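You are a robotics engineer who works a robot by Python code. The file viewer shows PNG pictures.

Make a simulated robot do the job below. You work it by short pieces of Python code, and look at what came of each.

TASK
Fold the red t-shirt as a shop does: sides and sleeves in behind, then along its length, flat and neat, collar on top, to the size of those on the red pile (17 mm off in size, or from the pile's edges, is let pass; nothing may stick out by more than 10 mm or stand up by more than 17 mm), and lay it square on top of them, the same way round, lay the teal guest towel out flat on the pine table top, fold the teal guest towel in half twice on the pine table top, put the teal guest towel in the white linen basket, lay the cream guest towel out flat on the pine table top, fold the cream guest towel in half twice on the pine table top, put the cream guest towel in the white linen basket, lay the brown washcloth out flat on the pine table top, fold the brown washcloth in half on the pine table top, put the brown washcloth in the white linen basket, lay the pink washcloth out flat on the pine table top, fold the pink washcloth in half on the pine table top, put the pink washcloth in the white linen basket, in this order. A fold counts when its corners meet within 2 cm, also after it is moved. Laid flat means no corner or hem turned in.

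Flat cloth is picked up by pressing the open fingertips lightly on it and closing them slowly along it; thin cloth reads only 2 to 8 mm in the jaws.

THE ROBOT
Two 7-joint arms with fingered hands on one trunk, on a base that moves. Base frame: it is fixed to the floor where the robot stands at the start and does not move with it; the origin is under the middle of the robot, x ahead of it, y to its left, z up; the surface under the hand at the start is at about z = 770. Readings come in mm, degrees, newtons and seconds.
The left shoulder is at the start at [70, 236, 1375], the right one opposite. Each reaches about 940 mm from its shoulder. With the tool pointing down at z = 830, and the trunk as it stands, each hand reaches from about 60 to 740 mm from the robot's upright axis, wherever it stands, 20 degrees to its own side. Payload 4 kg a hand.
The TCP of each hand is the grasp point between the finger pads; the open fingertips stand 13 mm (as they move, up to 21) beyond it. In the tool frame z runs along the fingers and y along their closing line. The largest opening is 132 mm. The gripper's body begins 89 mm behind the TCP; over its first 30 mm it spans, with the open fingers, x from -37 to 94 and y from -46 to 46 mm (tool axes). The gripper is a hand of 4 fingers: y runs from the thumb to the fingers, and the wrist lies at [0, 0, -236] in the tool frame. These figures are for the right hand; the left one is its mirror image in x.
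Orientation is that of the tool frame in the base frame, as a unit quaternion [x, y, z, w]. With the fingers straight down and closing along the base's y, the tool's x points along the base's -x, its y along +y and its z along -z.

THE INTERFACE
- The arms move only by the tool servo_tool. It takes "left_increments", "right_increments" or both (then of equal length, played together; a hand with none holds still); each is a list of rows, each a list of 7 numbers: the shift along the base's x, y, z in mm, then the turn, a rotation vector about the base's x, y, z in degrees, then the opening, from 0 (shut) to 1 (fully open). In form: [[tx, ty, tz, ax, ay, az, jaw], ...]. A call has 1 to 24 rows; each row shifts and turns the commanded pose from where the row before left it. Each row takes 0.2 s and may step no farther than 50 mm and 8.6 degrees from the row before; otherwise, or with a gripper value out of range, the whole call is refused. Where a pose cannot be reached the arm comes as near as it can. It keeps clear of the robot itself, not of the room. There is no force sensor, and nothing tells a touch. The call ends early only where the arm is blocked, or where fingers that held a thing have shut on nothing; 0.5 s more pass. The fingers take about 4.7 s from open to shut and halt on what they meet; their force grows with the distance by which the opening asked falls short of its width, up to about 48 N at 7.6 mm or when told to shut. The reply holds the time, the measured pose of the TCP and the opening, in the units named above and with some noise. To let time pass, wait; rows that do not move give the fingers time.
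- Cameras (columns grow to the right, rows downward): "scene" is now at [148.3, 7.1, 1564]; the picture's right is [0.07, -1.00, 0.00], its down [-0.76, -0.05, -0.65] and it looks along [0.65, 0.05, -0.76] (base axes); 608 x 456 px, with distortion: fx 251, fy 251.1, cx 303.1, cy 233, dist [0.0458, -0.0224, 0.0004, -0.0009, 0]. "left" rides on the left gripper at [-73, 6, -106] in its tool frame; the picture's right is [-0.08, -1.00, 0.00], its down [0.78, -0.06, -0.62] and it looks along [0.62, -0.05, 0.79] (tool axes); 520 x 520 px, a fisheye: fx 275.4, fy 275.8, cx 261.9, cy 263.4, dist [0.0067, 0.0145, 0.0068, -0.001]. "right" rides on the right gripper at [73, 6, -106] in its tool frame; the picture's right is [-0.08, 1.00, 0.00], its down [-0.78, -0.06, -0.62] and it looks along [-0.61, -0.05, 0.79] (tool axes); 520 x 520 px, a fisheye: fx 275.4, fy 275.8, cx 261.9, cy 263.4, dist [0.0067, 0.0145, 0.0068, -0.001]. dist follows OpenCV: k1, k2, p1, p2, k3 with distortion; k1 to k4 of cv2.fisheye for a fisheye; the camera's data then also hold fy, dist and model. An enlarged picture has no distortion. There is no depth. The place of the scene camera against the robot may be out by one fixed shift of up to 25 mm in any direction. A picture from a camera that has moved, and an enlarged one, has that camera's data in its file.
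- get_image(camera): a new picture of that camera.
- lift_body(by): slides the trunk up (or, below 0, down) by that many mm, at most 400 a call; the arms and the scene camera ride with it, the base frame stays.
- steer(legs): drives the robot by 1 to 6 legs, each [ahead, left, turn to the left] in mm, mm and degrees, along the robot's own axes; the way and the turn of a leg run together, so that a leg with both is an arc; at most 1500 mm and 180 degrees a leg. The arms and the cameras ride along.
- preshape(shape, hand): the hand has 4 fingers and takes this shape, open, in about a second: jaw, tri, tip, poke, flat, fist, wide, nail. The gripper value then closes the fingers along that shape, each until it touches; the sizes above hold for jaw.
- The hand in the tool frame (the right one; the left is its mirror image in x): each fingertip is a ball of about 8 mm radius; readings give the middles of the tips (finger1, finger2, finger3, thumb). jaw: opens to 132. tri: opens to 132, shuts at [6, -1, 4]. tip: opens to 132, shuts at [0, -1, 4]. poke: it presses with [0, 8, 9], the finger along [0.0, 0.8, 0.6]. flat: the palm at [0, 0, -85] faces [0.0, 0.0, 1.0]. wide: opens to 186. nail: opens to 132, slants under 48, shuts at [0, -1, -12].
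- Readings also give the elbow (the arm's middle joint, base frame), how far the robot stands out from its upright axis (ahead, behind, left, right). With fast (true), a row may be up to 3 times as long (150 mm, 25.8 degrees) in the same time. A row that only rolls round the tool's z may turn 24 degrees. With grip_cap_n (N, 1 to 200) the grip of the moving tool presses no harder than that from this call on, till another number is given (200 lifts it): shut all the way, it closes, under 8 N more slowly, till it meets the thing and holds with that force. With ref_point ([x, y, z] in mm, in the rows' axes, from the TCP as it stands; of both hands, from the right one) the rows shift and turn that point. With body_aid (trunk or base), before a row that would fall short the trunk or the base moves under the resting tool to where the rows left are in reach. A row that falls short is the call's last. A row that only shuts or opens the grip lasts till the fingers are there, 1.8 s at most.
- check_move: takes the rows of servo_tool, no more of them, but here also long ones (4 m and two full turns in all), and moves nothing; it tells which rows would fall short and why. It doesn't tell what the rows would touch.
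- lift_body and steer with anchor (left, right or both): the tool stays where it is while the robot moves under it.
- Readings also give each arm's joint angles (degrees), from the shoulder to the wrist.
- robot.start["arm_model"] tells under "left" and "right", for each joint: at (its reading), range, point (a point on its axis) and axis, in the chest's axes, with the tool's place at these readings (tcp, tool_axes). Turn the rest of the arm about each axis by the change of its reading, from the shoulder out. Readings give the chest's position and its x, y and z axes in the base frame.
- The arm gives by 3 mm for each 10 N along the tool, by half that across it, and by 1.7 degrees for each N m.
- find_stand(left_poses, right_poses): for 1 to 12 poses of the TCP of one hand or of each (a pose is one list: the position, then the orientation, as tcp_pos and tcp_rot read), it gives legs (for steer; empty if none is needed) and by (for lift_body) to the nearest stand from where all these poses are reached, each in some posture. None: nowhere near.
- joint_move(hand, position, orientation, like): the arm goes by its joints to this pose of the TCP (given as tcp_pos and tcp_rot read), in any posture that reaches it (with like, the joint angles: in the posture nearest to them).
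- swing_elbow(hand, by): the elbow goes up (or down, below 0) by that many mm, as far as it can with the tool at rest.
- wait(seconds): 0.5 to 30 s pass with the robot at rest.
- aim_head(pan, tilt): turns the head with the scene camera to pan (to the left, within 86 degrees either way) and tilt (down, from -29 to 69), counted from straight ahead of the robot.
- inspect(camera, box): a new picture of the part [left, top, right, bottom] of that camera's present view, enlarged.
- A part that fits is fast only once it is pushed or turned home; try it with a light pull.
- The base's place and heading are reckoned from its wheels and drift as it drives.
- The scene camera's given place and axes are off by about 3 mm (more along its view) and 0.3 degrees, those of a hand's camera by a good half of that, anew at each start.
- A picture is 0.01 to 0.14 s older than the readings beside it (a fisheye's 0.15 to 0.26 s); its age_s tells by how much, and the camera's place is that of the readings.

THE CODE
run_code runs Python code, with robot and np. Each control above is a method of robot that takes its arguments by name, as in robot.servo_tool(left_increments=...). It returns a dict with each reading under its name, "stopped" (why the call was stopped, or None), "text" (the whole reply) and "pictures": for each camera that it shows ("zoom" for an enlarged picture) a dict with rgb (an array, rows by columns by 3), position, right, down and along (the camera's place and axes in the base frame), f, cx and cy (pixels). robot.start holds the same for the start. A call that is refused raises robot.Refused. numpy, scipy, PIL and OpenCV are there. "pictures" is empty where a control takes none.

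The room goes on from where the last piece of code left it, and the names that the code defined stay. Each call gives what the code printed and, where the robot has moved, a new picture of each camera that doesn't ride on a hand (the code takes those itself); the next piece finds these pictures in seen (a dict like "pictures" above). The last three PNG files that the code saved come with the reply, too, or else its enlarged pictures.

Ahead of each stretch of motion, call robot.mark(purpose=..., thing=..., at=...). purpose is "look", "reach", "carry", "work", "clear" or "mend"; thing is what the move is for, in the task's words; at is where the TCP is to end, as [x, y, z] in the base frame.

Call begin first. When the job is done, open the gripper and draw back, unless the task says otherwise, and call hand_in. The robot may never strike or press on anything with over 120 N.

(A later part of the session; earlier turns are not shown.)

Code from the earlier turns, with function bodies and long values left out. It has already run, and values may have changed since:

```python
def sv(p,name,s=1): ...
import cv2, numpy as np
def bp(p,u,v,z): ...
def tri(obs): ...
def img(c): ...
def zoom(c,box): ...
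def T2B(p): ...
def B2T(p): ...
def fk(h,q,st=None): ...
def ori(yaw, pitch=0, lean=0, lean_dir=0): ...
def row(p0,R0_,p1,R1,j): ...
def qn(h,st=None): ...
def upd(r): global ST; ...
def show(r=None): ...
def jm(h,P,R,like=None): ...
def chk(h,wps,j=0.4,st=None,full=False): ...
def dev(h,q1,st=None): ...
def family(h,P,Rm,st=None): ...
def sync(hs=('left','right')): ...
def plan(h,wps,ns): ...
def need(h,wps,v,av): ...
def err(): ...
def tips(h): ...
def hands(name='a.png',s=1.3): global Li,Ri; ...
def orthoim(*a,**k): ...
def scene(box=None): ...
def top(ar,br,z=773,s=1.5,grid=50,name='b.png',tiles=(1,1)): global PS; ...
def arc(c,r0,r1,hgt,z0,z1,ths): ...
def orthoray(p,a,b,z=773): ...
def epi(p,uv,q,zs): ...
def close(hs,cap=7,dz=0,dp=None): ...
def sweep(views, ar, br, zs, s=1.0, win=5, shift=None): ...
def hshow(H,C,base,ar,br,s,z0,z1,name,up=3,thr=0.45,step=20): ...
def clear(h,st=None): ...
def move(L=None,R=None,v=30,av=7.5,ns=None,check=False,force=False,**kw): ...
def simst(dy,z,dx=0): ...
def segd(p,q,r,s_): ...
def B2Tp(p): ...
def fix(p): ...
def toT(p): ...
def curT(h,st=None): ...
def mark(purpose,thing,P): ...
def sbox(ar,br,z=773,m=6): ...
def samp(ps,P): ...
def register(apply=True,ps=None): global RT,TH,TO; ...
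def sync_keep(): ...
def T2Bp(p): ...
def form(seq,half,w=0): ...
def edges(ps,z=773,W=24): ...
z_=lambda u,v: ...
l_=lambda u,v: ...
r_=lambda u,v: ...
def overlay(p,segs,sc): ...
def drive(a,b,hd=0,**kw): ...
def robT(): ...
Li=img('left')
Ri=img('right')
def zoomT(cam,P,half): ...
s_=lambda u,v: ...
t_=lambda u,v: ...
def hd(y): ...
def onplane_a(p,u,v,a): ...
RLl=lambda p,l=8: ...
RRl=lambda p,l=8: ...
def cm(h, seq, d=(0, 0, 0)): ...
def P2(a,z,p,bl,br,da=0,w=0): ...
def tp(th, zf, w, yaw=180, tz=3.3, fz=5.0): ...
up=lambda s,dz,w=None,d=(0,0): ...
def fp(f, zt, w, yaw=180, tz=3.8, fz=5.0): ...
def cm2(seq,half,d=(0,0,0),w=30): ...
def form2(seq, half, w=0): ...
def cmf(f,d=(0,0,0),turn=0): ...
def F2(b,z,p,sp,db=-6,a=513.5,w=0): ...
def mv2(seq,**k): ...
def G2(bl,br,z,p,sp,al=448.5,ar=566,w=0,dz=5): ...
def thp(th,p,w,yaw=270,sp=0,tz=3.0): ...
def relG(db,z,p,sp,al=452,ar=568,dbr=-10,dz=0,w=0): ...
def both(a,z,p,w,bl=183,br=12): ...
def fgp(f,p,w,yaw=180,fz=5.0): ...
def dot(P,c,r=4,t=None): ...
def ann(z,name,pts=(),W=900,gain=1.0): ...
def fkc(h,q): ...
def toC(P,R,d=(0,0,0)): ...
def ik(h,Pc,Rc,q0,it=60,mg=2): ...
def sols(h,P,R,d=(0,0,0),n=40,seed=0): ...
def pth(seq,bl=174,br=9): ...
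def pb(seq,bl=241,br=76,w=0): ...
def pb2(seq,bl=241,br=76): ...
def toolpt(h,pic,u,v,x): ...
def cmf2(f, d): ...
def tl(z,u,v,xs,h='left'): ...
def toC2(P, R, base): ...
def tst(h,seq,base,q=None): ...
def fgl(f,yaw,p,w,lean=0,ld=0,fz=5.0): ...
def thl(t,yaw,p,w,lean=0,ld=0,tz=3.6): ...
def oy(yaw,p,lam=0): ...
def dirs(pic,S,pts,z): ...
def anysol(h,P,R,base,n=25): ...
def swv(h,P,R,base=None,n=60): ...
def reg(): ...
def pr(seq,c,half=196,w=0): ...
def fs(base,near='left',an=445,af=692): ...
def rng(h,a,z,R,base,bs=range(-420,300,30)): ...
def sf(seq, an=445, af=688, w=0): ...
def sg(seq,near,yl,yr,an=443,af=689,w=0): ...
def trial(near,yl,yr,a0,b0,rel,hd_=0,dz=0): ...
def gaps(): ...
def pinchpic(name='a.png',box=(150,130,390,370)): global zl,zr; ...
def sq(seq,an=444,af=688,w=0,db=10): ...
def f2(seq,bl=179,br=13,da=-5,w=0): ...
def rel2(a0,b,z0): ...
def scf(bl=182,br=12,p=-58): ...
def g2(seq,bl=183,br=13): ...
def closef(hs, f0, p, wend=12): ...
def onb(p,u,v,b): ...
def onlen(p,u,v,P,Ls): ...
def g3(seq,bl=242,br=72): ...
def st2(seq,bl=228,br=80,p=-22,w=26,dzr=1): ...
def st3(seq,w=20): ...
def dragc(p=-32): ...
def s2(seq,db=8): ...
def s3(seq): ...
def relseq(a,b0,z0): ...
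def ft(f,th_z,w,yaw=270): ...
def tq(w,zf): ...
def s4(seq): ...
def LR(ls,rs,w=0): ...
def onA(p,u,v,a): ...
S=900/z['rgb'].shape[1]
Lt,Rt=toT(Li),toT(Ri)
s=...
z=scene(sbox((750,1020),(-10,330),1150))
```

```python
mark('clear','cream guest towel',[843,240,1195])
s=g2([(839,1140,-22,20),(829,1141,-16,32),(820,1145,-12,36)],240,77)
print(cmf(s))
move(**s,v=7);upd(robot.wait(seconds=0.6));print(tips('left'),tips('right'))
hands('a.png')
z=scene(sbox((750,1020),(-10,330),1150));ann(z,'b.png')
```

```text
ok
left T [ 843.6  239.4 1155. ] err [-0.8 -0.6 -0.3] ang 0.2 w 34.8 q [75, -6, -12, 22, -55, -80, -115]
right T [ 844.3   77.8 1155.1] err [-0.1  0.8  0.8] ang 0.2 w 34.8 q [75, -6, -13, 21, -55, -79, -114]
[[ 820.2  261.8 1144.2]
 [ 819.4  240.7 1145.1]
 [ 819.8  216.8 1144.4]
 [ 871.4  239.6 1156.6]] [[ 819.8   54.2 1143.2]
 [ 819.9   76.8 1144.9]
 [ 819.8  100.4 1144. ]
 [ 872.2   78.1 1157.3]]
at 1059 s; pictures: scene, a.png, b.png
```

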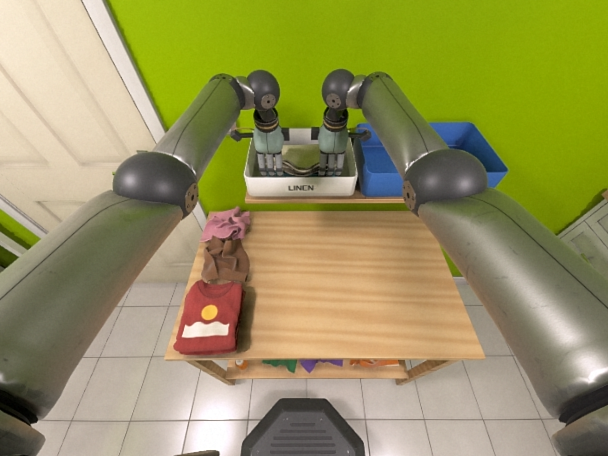

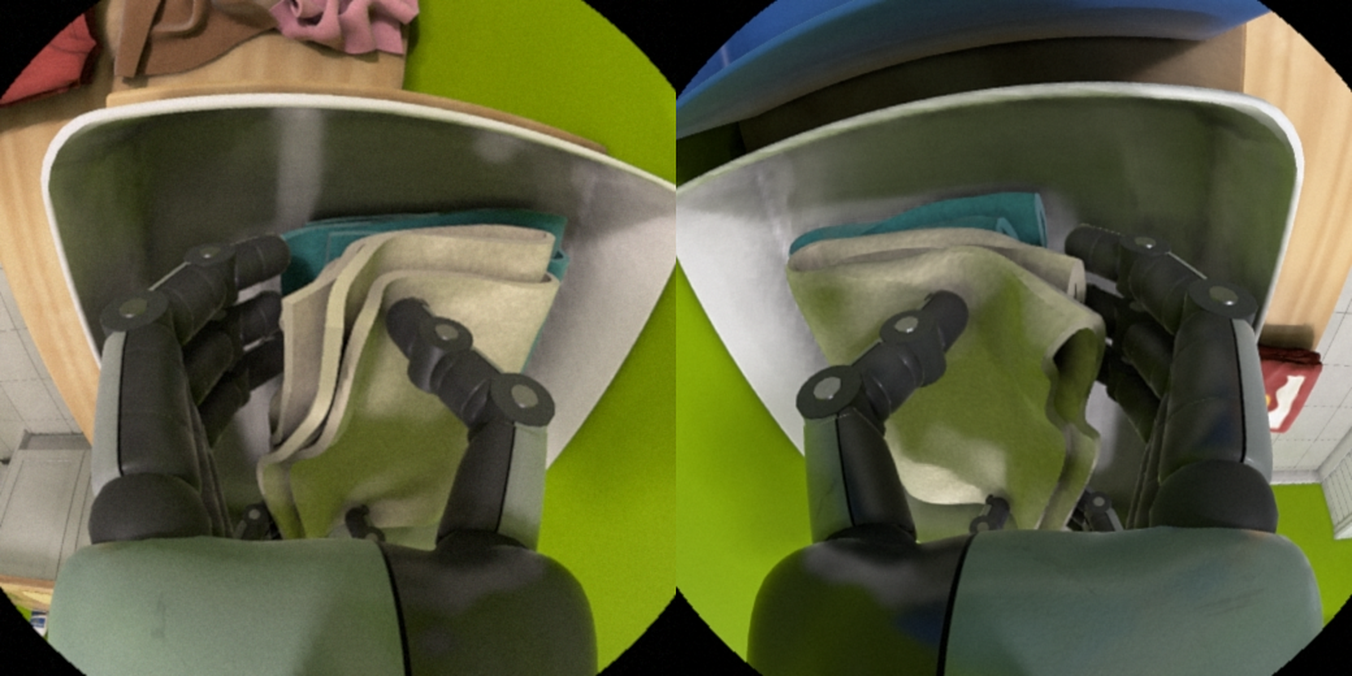

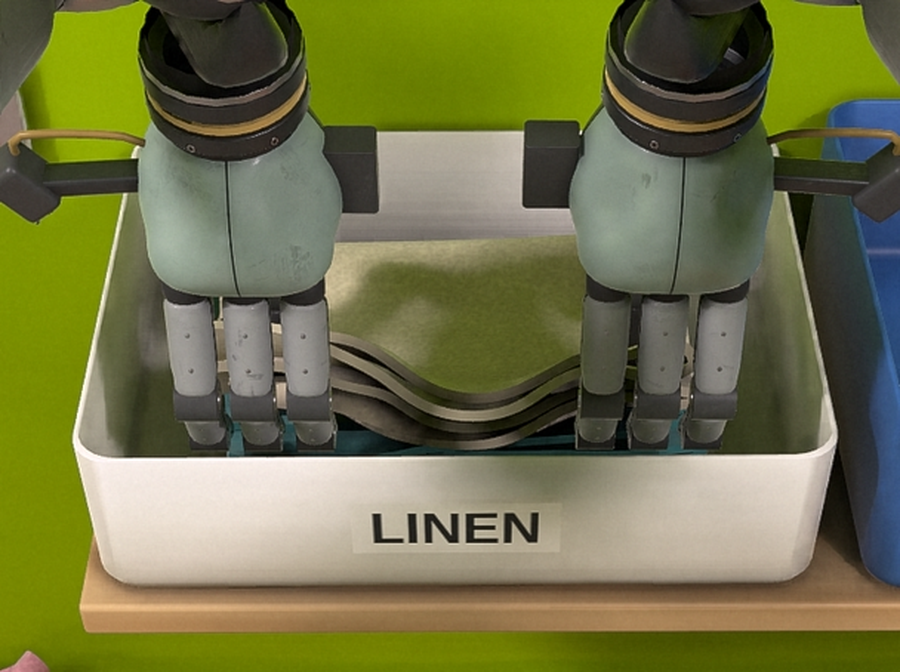

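```python
Lt,Rt=toT(Li),toT(Ri)
print([bp(Lt,u/1.3,v/1.3,1169).round(0).tolist() for u,v in((50,190),(62,265),(88,335))],[bp(Rt,(u-676)/1.3,v/1.3,1169).round(0).tolist() for u,v in((1290,165),(1280,240),(1262,320))])
s=g2([(814,1144,-10,42),(809,1143,-9,46)],240,77)
print(cmf(s))
move(**s,v=4);upd(robot.wait(seconds=0.6));print(tips('left'),tips('right'))
hands('a.png')
z=scene(sbox((750,1020),(-10,330),1150));ann(z,'b.png')
```

```text
[[761.0, 297.0, 1169.0], [759.0, 276.0, 1169.0], [759.0, 251.0, 1169.0]] [[768.0, 13.0, 1169.0], [766.0, 34.0, 1169.0], [764.0, 59.0, 1169.0]]
ok
left T [ 838.7  238.6 1152.8] err [-0.1 -1.4  0. ] ang 0.3 w 44.0 q [78, -7, -10, 16, -50, -81, -120]
right T [ 839.3   77.5 1152.1] err [0.5 0.5 0.3] ang 0.3 w 44.0 q [78, -7, -11, 15, -51, -80, -119]
[[ 809.   262.6 1143.2]
 [ 809.1  239.2 1143.1]
 [ 809.8  215.5 1141.8]
 [ 870.6  238.4 1153.6]] [[ 808.9   53.7 1141.1]
 [ 808.9   77.2 1142. ]
 [ 809.   100.  1140.7]
 [ 870.3   77.8 1153.1]]
at 1061 s; pictures: scene, a.png, b.png
```

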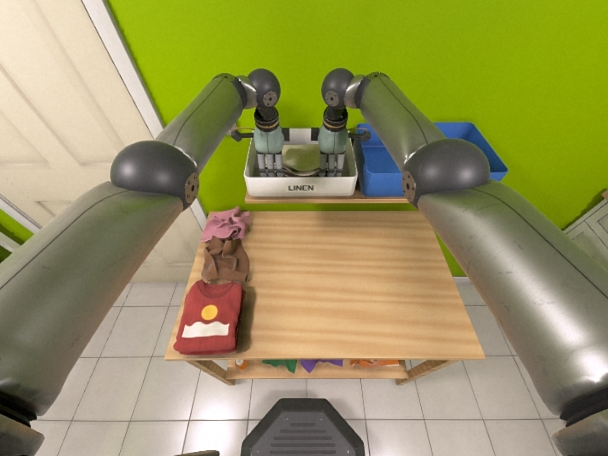

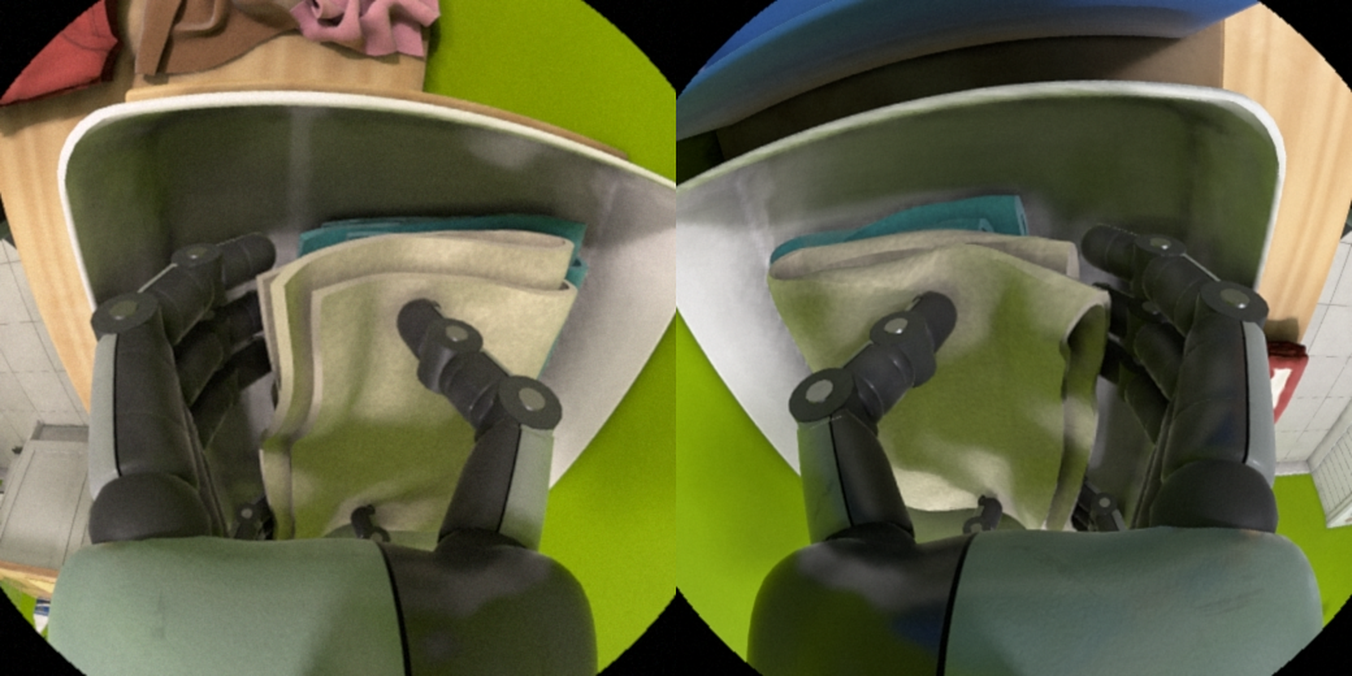

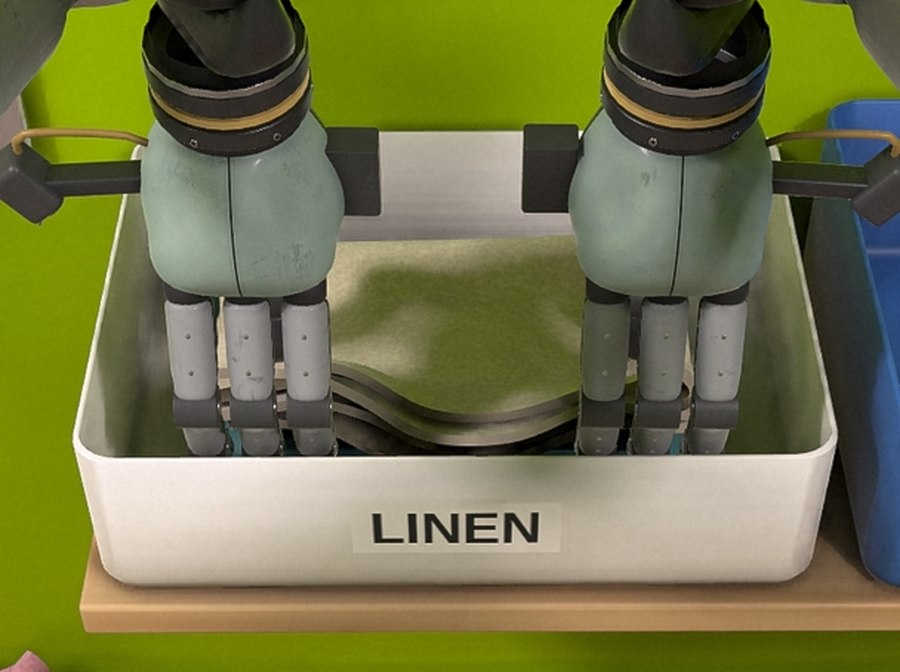

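```python
s=g2([(809,1153,-9,46),(805,1166,-11,46),(795,1186,-16,46),(785,1210,-22,46)],240,77)
print(cmf(s))
move(**s,v=7);upd(robot.wait(seconds=0.7));print(tips('left'),tips('right'))
hands('a.png')
z=scene(sbox((750,1020),(-10,330),1150));ann(z,'b.png')
zl=zoomT('left',[825,262,1135],50);ann(zl,'c.png',gain=1.3)
```

```text
ok
left T [ 811.   239.9 1226.7] err [-0.9 -0.1  0.5] ang 0.1 w 44.4 q [64, -14, 14, 53, -84, -110, -97]
right T [ 810.9   76.4 1225.5] err [-1.  -0.6  0.3] ang 0.3 w 44.8 q [62, -14, 12, 56, -78, -109, -102]
[[ 783.6  263.4 1210.7]
 [ 783.9  240.  1210.7]
 [ 784.9  216.3 1209.6]
 [ 841.5  239.4 1234.7]] [[ 784.3   53.4 1208.9]
 [ 784.2   76.9 1209.7]
 [ 784.6   99.7 1208.4]
 [ 841.7   77.4 1234.1]]
at 1065 s; pictures: scene, a.png, b.png, c.png
```

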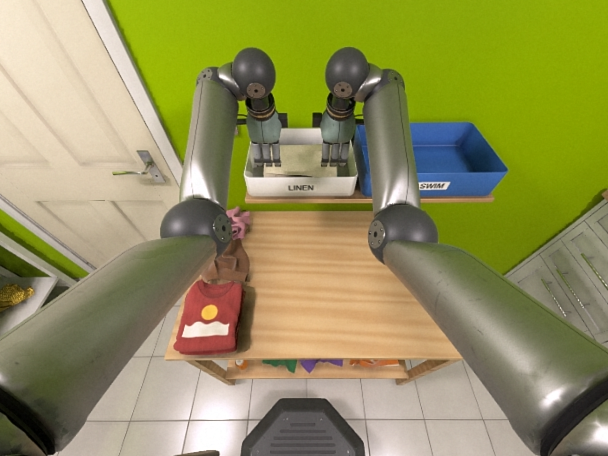

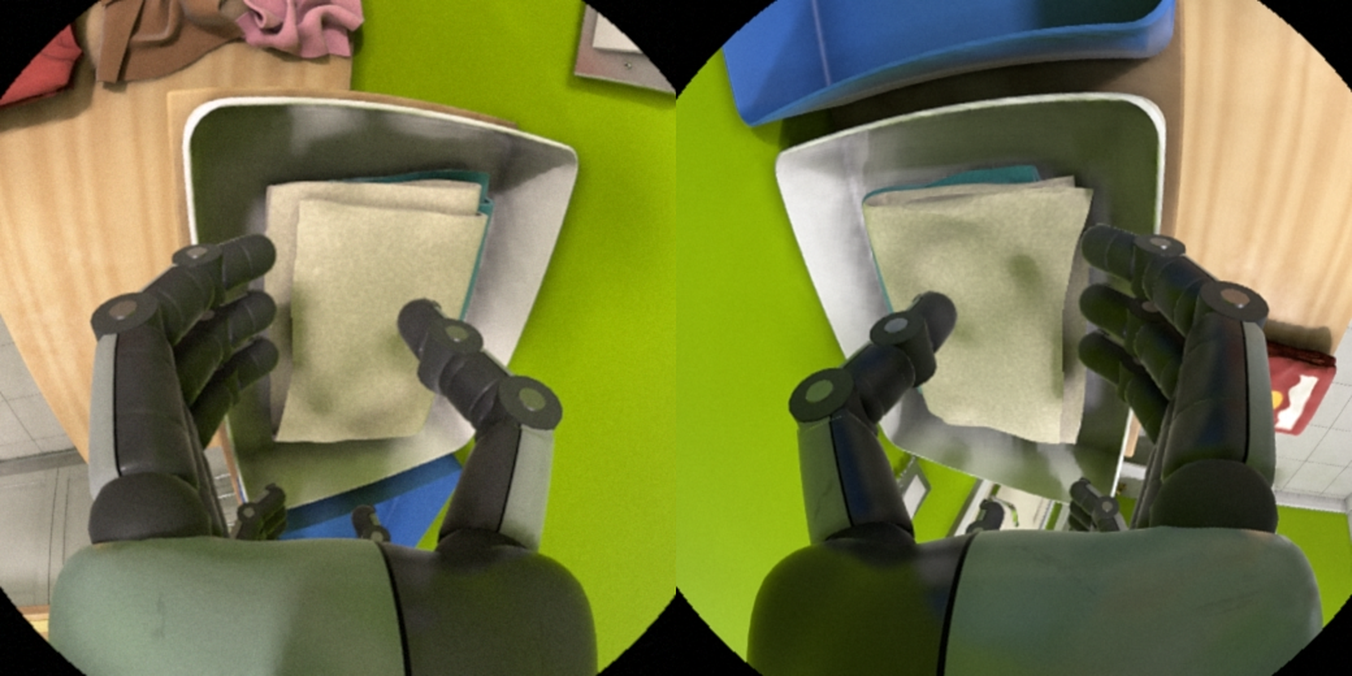

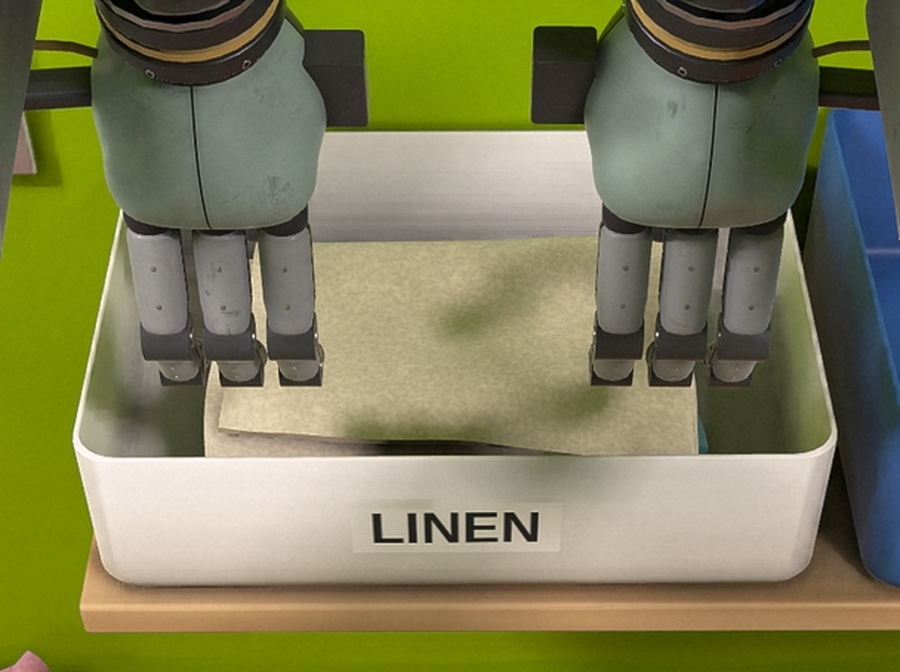

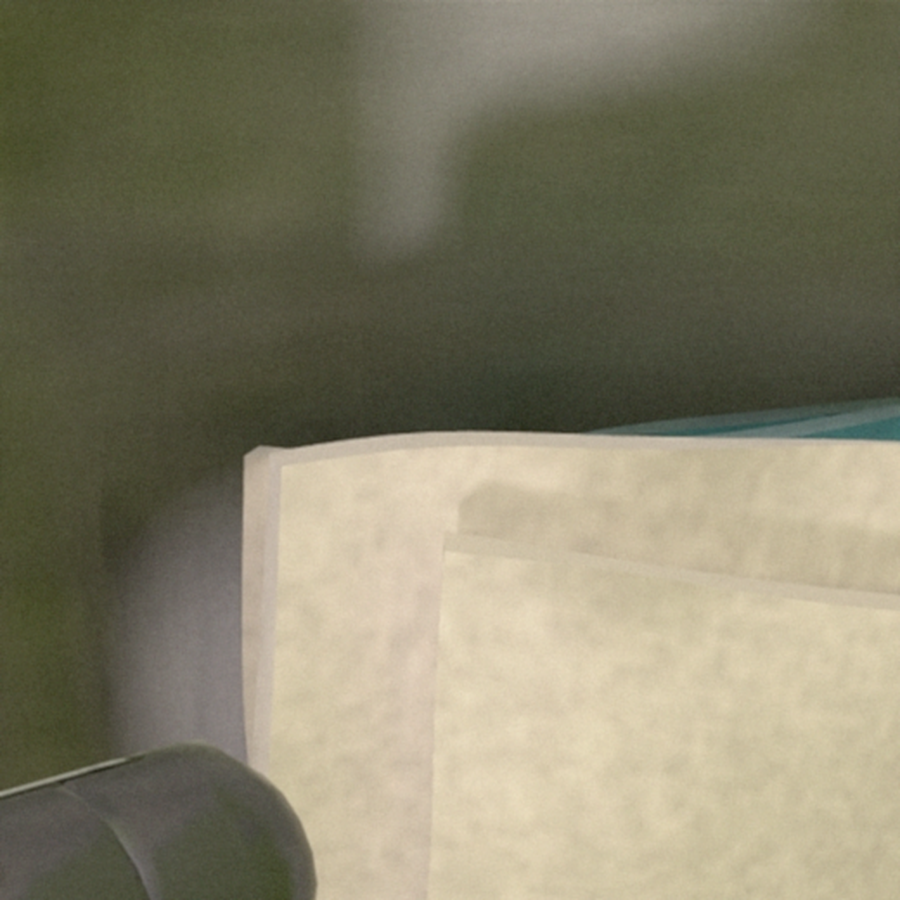

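```python
zr=zoomT('right',[820,265,1135],30);S2=ann(zr,'a.png',gain=1.4)
zs=scene(sbox((800,850),(245,290),1140));S3=ann(zs,'b.png',gain=1.2)
print(S2,S3,zl['position'],zr['position'],zs['position'])
```

```text
1.7307692307692308 1.480263157894737 [ 765.   312.5 1323.1] [ 765.1    2.9 1321.9] [ 214.1  149.5 1629. ]
at 1065 s; pictures: a.png, b.png
```

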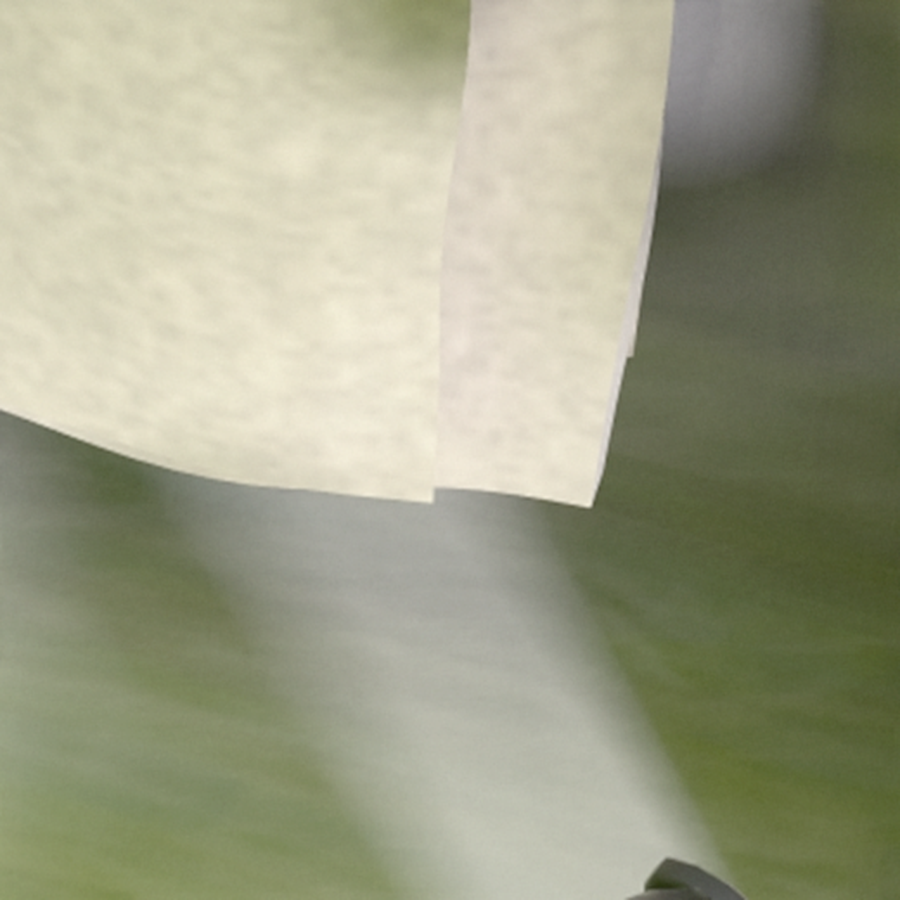

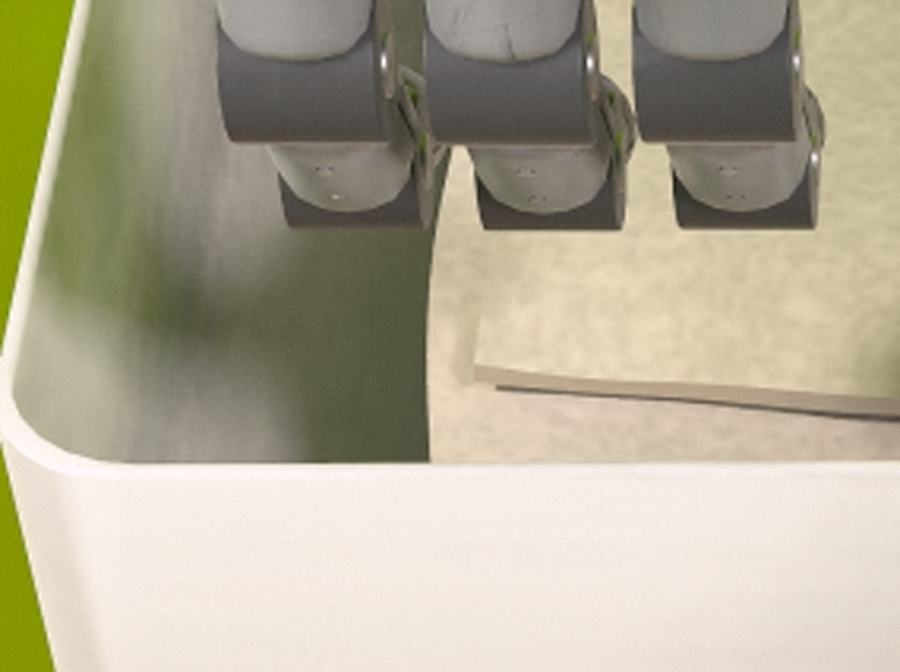

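```python
S=900/520
c4,r4=tri([(zl,447/S,548/S),(zr,434/S,501/S)]);c3,r3=tri([(zl,283/S,466/S),(zr,591/S,507/S)]);c2,r2=tri([(zl,245/S,455/S),(zr,633/S,356/S)])
print(c4,r4,c3,r3,c2,r2)
print(tri([(zl,447/S,548/S),(zs,476/S3,366/S3)]))
print(np.linalg.norm(c4-c3),np.linalg.norm(c4-c2),np.linalg.norm(c3-c2))
```

```text
[ 818.7  261.1 1145.3] [0.5 0.5] [ 806.   266.3 1137.8] [0.4 0.4] [ 805.9  263.4 1122.2] [0.3 0.3]
(array([ 818.6,  262.7, 1142.2]), array([2.8, 2.8]))
15.687837745654324 26.504803092600117 15.805788629410634
at 1065 s; pictures: none, as the robot has not moved
```

```python
mark('clear','cream guest towel',[615,240,1040])
s=pb2([(770,1222,-30,44),(690,1200,-38,40),(630,1120,-40,34),(615,1040,-38,30)],240,77)
print(cmf(s))
move(**s,v=34);show()
top((580,1020),(300,600),z=783,s=2.2,grid=50,name='b.png',tiles=(2,1))
z=scene(sbox((600,1010),(330,600),790));ann(z,'a.png',gain=1.3)
```

```text
ok
left T [ 614.3  240.1 1039.9] err [-0.7  0.1 -0.1] ang 0.3 w 31.4 q [19, 24, -42, 114, -34, -83, -100]
right T [ 615.    76.9 1040.6] err [-0.  -0.1  0.6] ang 0.3 w 31.4 q [20, 24, -42, 114, -35, -83, -97]
t 1070.7 stopped None base [69.6, 155.8, -1.5] chest [76.2, 154.7, 1454.7]
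left T [ 614.3  240.1 1039.9] y [-0.79, 0.0, -0.62] z [0.62, 0.0, -0.79] w 31.4 q [19.1, 23.9, -41.6, 114.3, -33.7, -83.1, -100.0] elb [ 264.9  514.5 1154.8]
right T [ 615.    76.9 1040.6] y [-0.78, -0.0, -0.62] z [0.62, 0.0, -0.78] w 31.4 q [20.0, 24.0, -42.5, 114.0, -35.2, -83.2, -97.2] elb [ 272.7 -199.7 1156.9]
at 1071 s; pictures: scene, b.png, a.png
```

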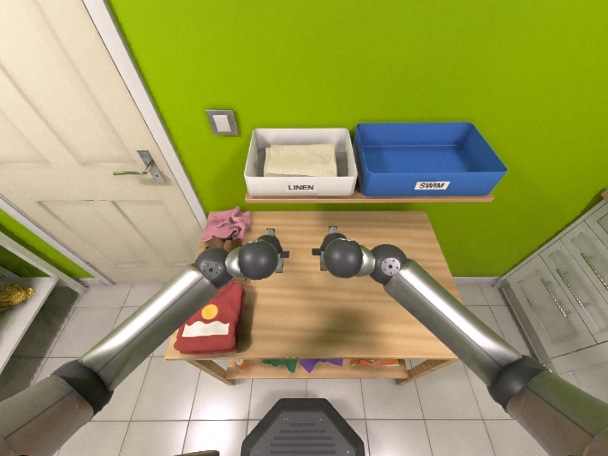

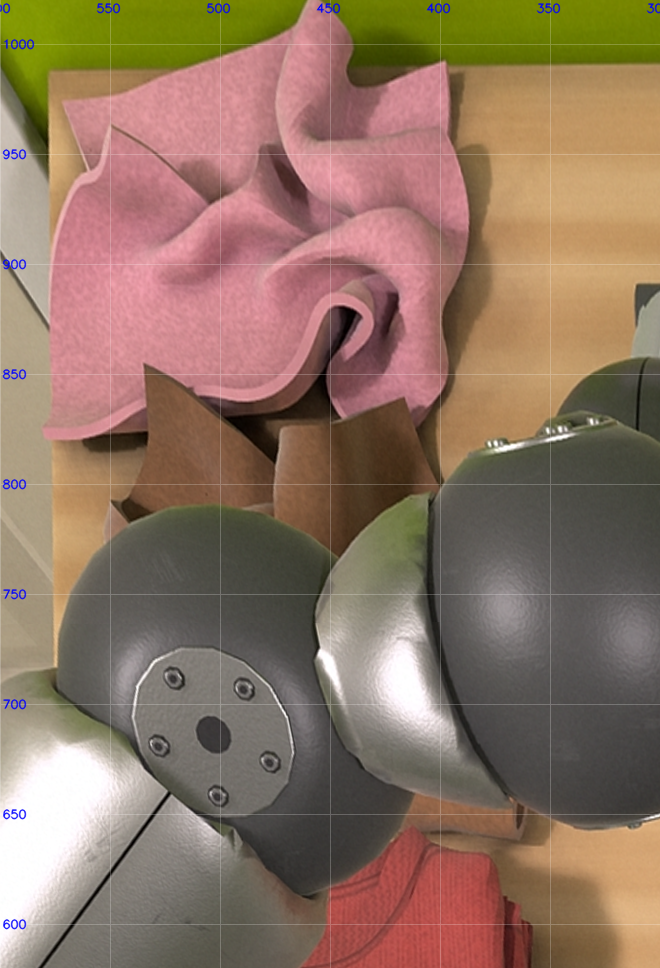

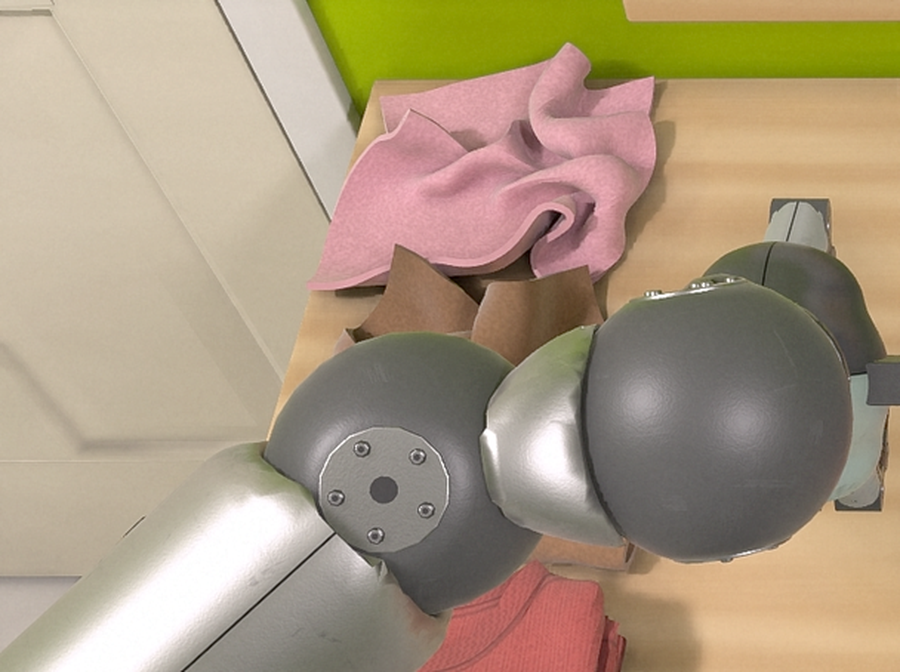

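```python
mark('reach','brown washcloth',[615,240,855])
upd(robot.swing_elbow(hand='left',by=280));upd(robot.swing_elbow(hand='right',by=280));sync_keep();show()
z0=scene(sbox((600,880),(330,590),790));ann(z0,'c.png',gain=1.5)
upd(robot.lift_body(by=-185.0));sync_keep();show()
top((580,880),(320,590),z=780,s=3.2,grid=20,name='b.png')
z=scene(sbox((600,880),(330,590),790));ann(z,'a.png',gain=1.5)
```

```text
t 1076.6 stopped None base [69.6, 155.8, -1.5] chest [77.3, 154.9, 1454.4]
left T [ 614.2  240.  1040.1] y [-0.78, 0.0, -0.62] z [0.62, -0.0, -0.78] w 31.1 q [85.2, 23.5, -113.6, 111.9, -64.0, -51.8, -5.7] elb [ 464.2  505.9 1414. ]
right T [ 614.5   77.2 1040.4] y [-0.79, 0.01, -0.62] z [0.62, 0.0, -0.79] w 31.4 q [86.5, 22.3, -115.1, 111.8, -63.9, -50.8, -3.2] elb [ 469.2 -182.  1421. ]
t 1079.2 stopped None base [69.6, 155.8, -1.5] chest [76.5, 154.7, 1269.6]
left T [613.7 239.7 855.5] y [-0.78, 0.0, -0.62] z [0.62, -0.0, -0.78] w 31.1 q [85.8, 23.2, -114.3, 111.9, -63.6, -51.5, -5.4] elb [ 465.3  504.1 1233. ]
right T [614.4  76.7 856.1] y [-0.79, 0.01, -0.62] z [0.62, 0.0, -0.79] w 31.4 q [86.7, 22.3, -115.2, 111.7, -63.7, -50.7, -3.4] elb [ 470.2 -183.  1237. ]
at 1079 s; pictures: scene, c.png, b.png, a.png
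```

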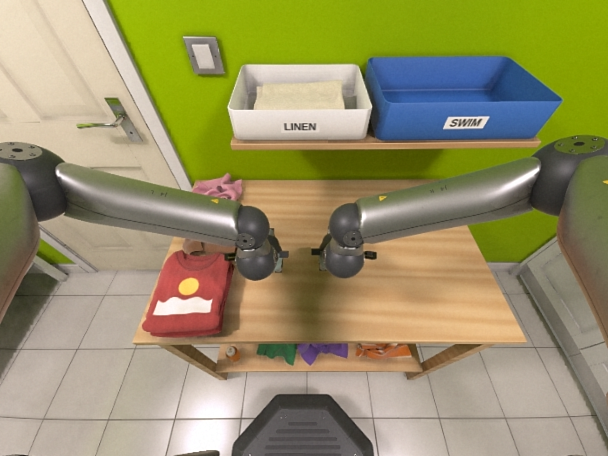

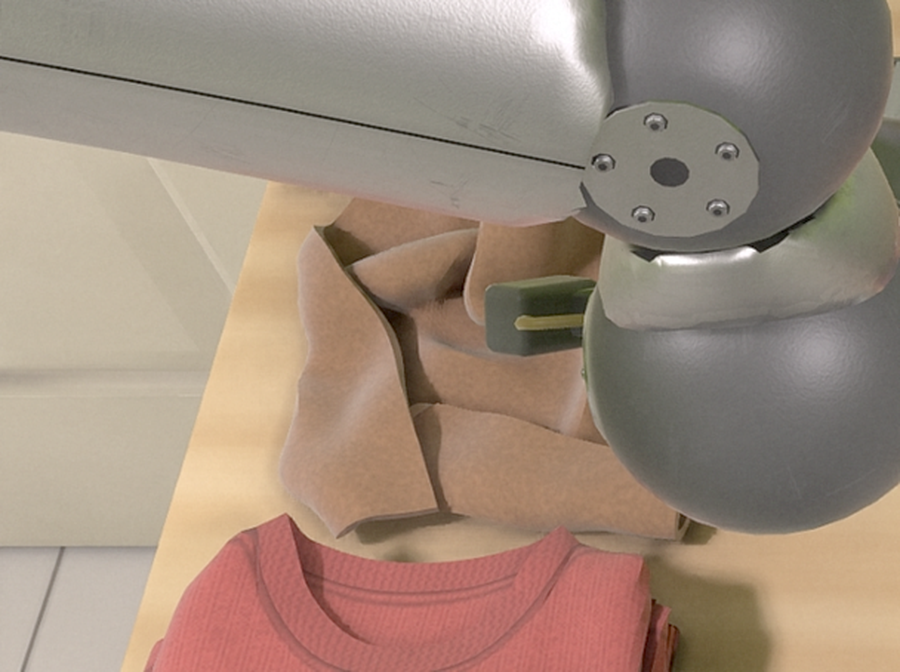

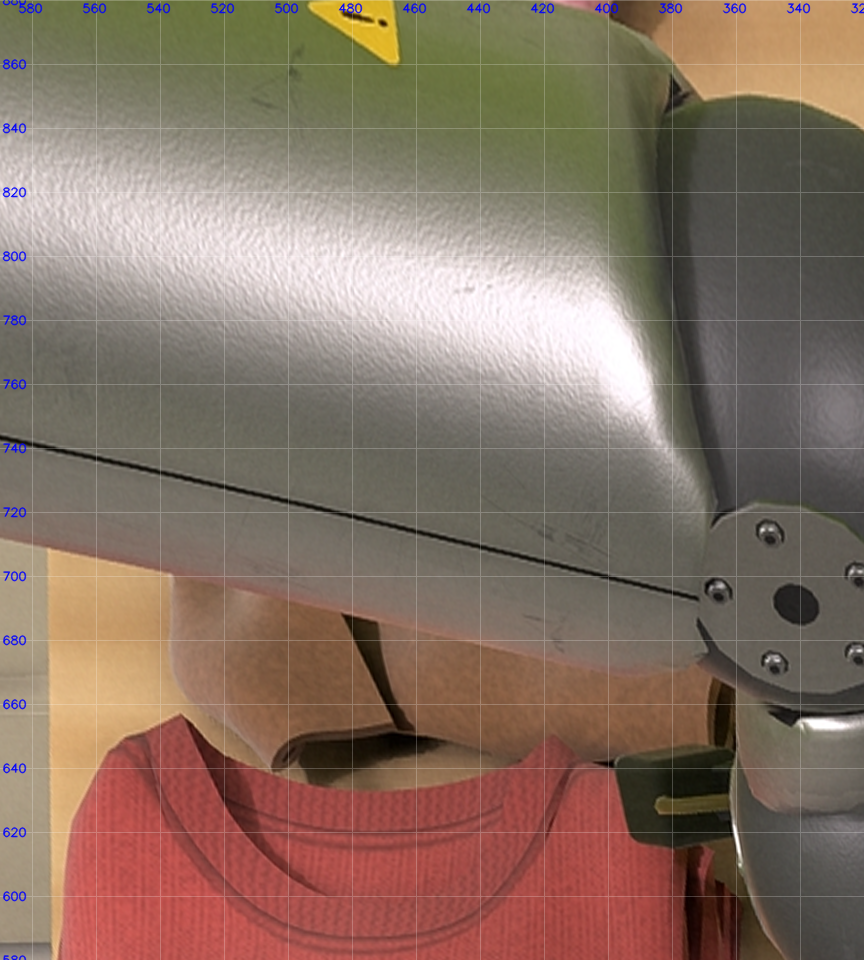

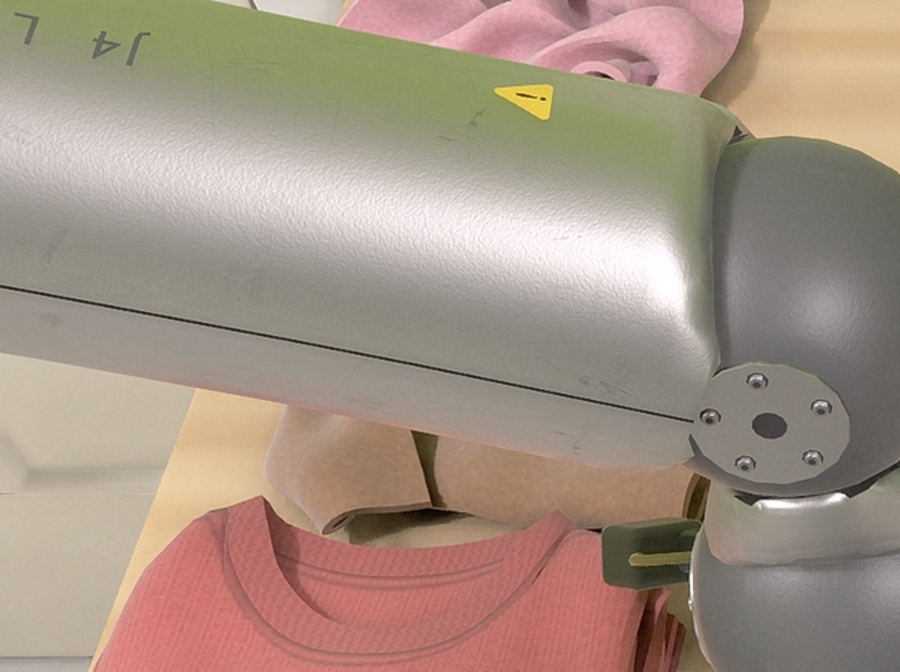

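```python
L=[(np.array([660,300,885]),ori(180,-30),30),(np.array([735,420,895]),ori(180,-22),26)]
print(cmf(dict(L=L)))
mark('reach','brown washcloth',[735,420,895])
move(L=L,v=30);upd(robot.wait(seconds=0.5))
hands('a.png')
zl=zoomT('left',[735,450,785],130);ann(zl,'b.png',gain=1.5)
zr=zoomT('right',[735,450,785],60);ann(zr,'c.png',gain=1.5)
print(zl['position'],zr['position'])
```

```text
ok
left T [735.6 421.2 894.8] err [ 0.6  1.2 -0.2] ang 0.4 w 26.6 q [95, 40, -112, 87, -56, -11, -45]
right T [614.6  77.3 855.5] err [ 0.2  0.6 -0.6] ang 0.2 w 31.4 q [87, 22, -115, 112, -64, -51, -3]
[690.7 492.8 991.2] [543.9   2.9 935. ]
at 1082 s; pictures: scene, a.png, b.png, c.png
```

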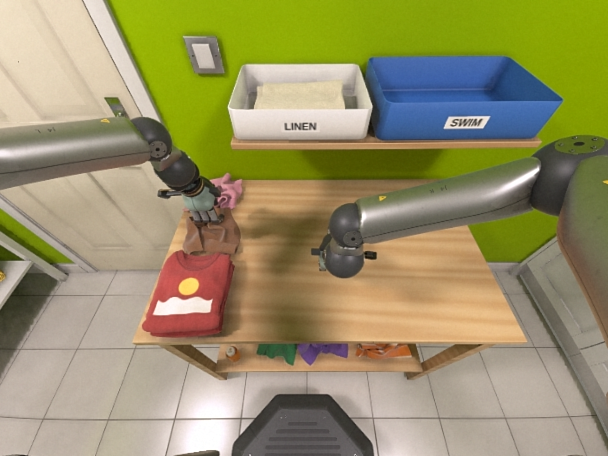

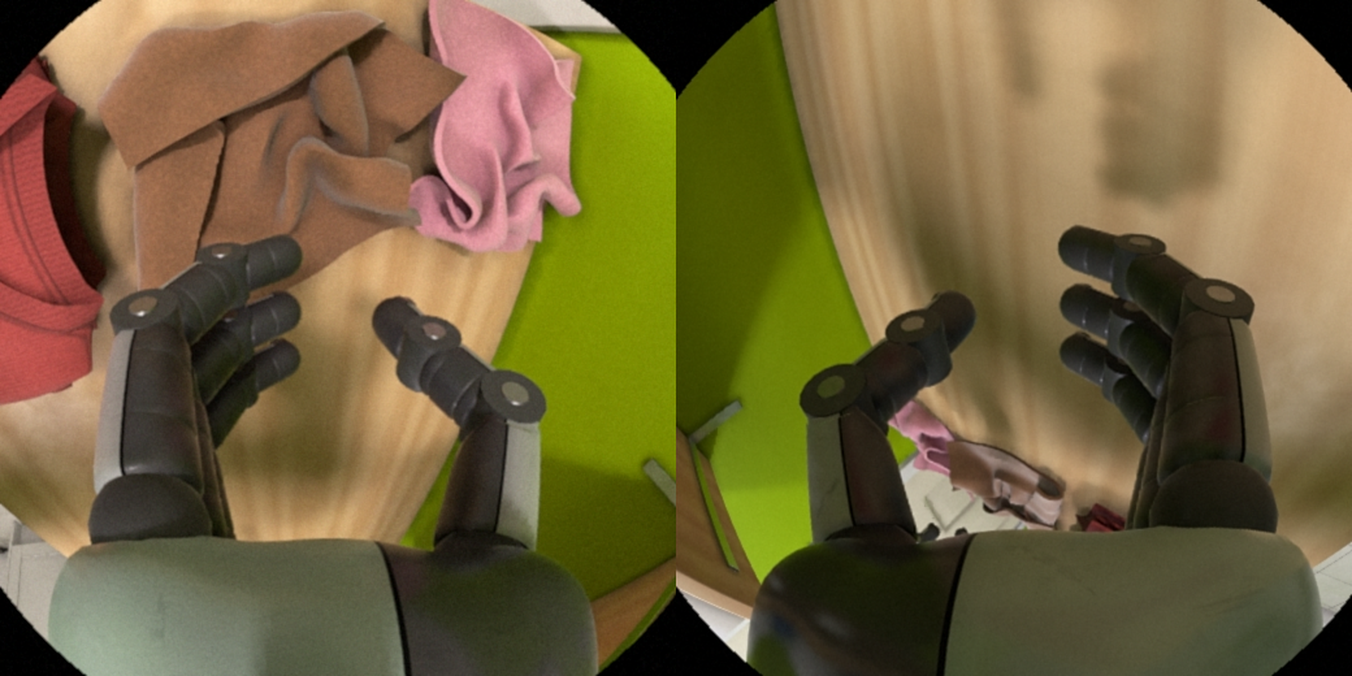

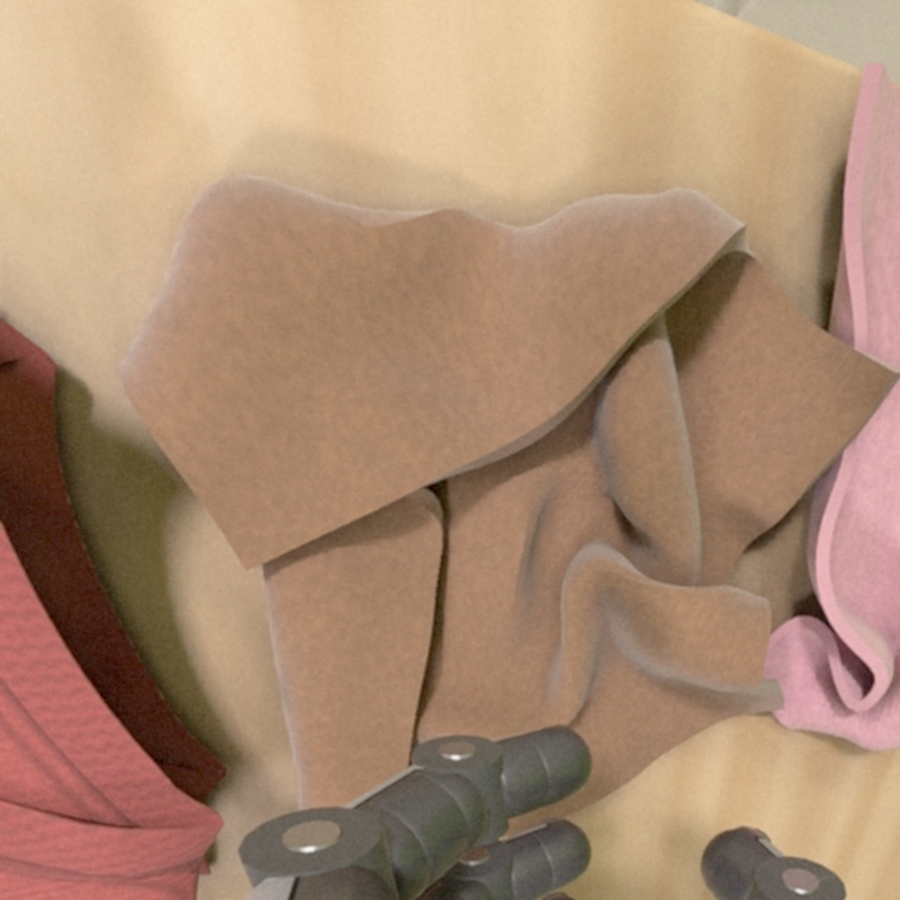

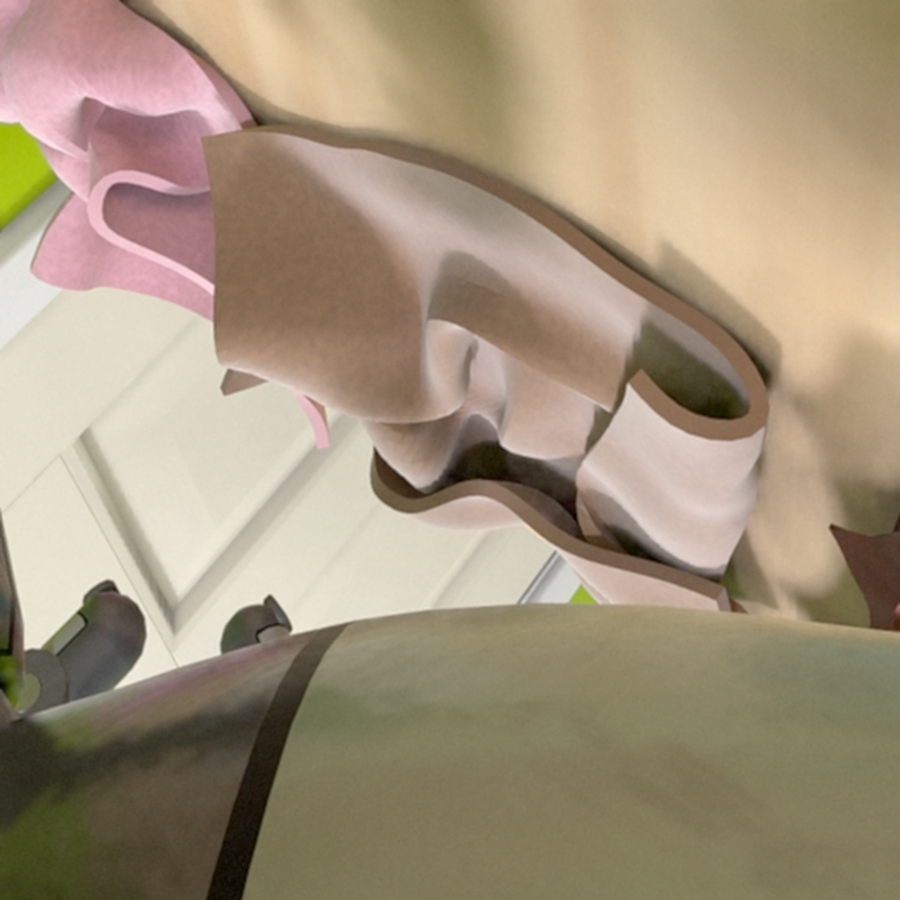

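```python
zs=scene(sbox((610,870),(340,570),790));S3=ann(zs,'a.png',gain=1.5)
o1=orthoim([toT(Li),zl],(600,880),(330,570),780,3,grid=20)
o2=orthoim([zs],(600,880),(330,570),780,3,grid=20)
sv(np.hstack([(255*(o/255.)**(1/1.4)).astype(np.uint8) for o in(o1,o2)]),'b.png')
S=900/520
print('near-left',tri([(zl,248/S,568/S),(zr,727/S,596/S)]))
print('far-right',tri([(zl,783/S,706/S),(zr,204/S,138/S)]))
print('far-left',tri([(zl,897/S,375/S),(zr,222/S,392/S)]))
print('near-right ray',[bp(zr,634/S,378/S,z_).round(0) for z_ in(780,785,790,795)])
```

```text
near-left (array([651.1, 462.6, 781.2]), array([2., 2.]))
far-right (array([840. , 414.7, 782.7]), array([3.5, 3.5]))
far-left (array([835.3, 520.8, 808.9]), array([3.4, 3.4]))
near-right ray [array([675., 383., 780.]), array([671., 370., 785.]), array([667., 358., 790.]), array([663., 346., 795.])]
at 1082 s; pictures: a.png, b.png
```

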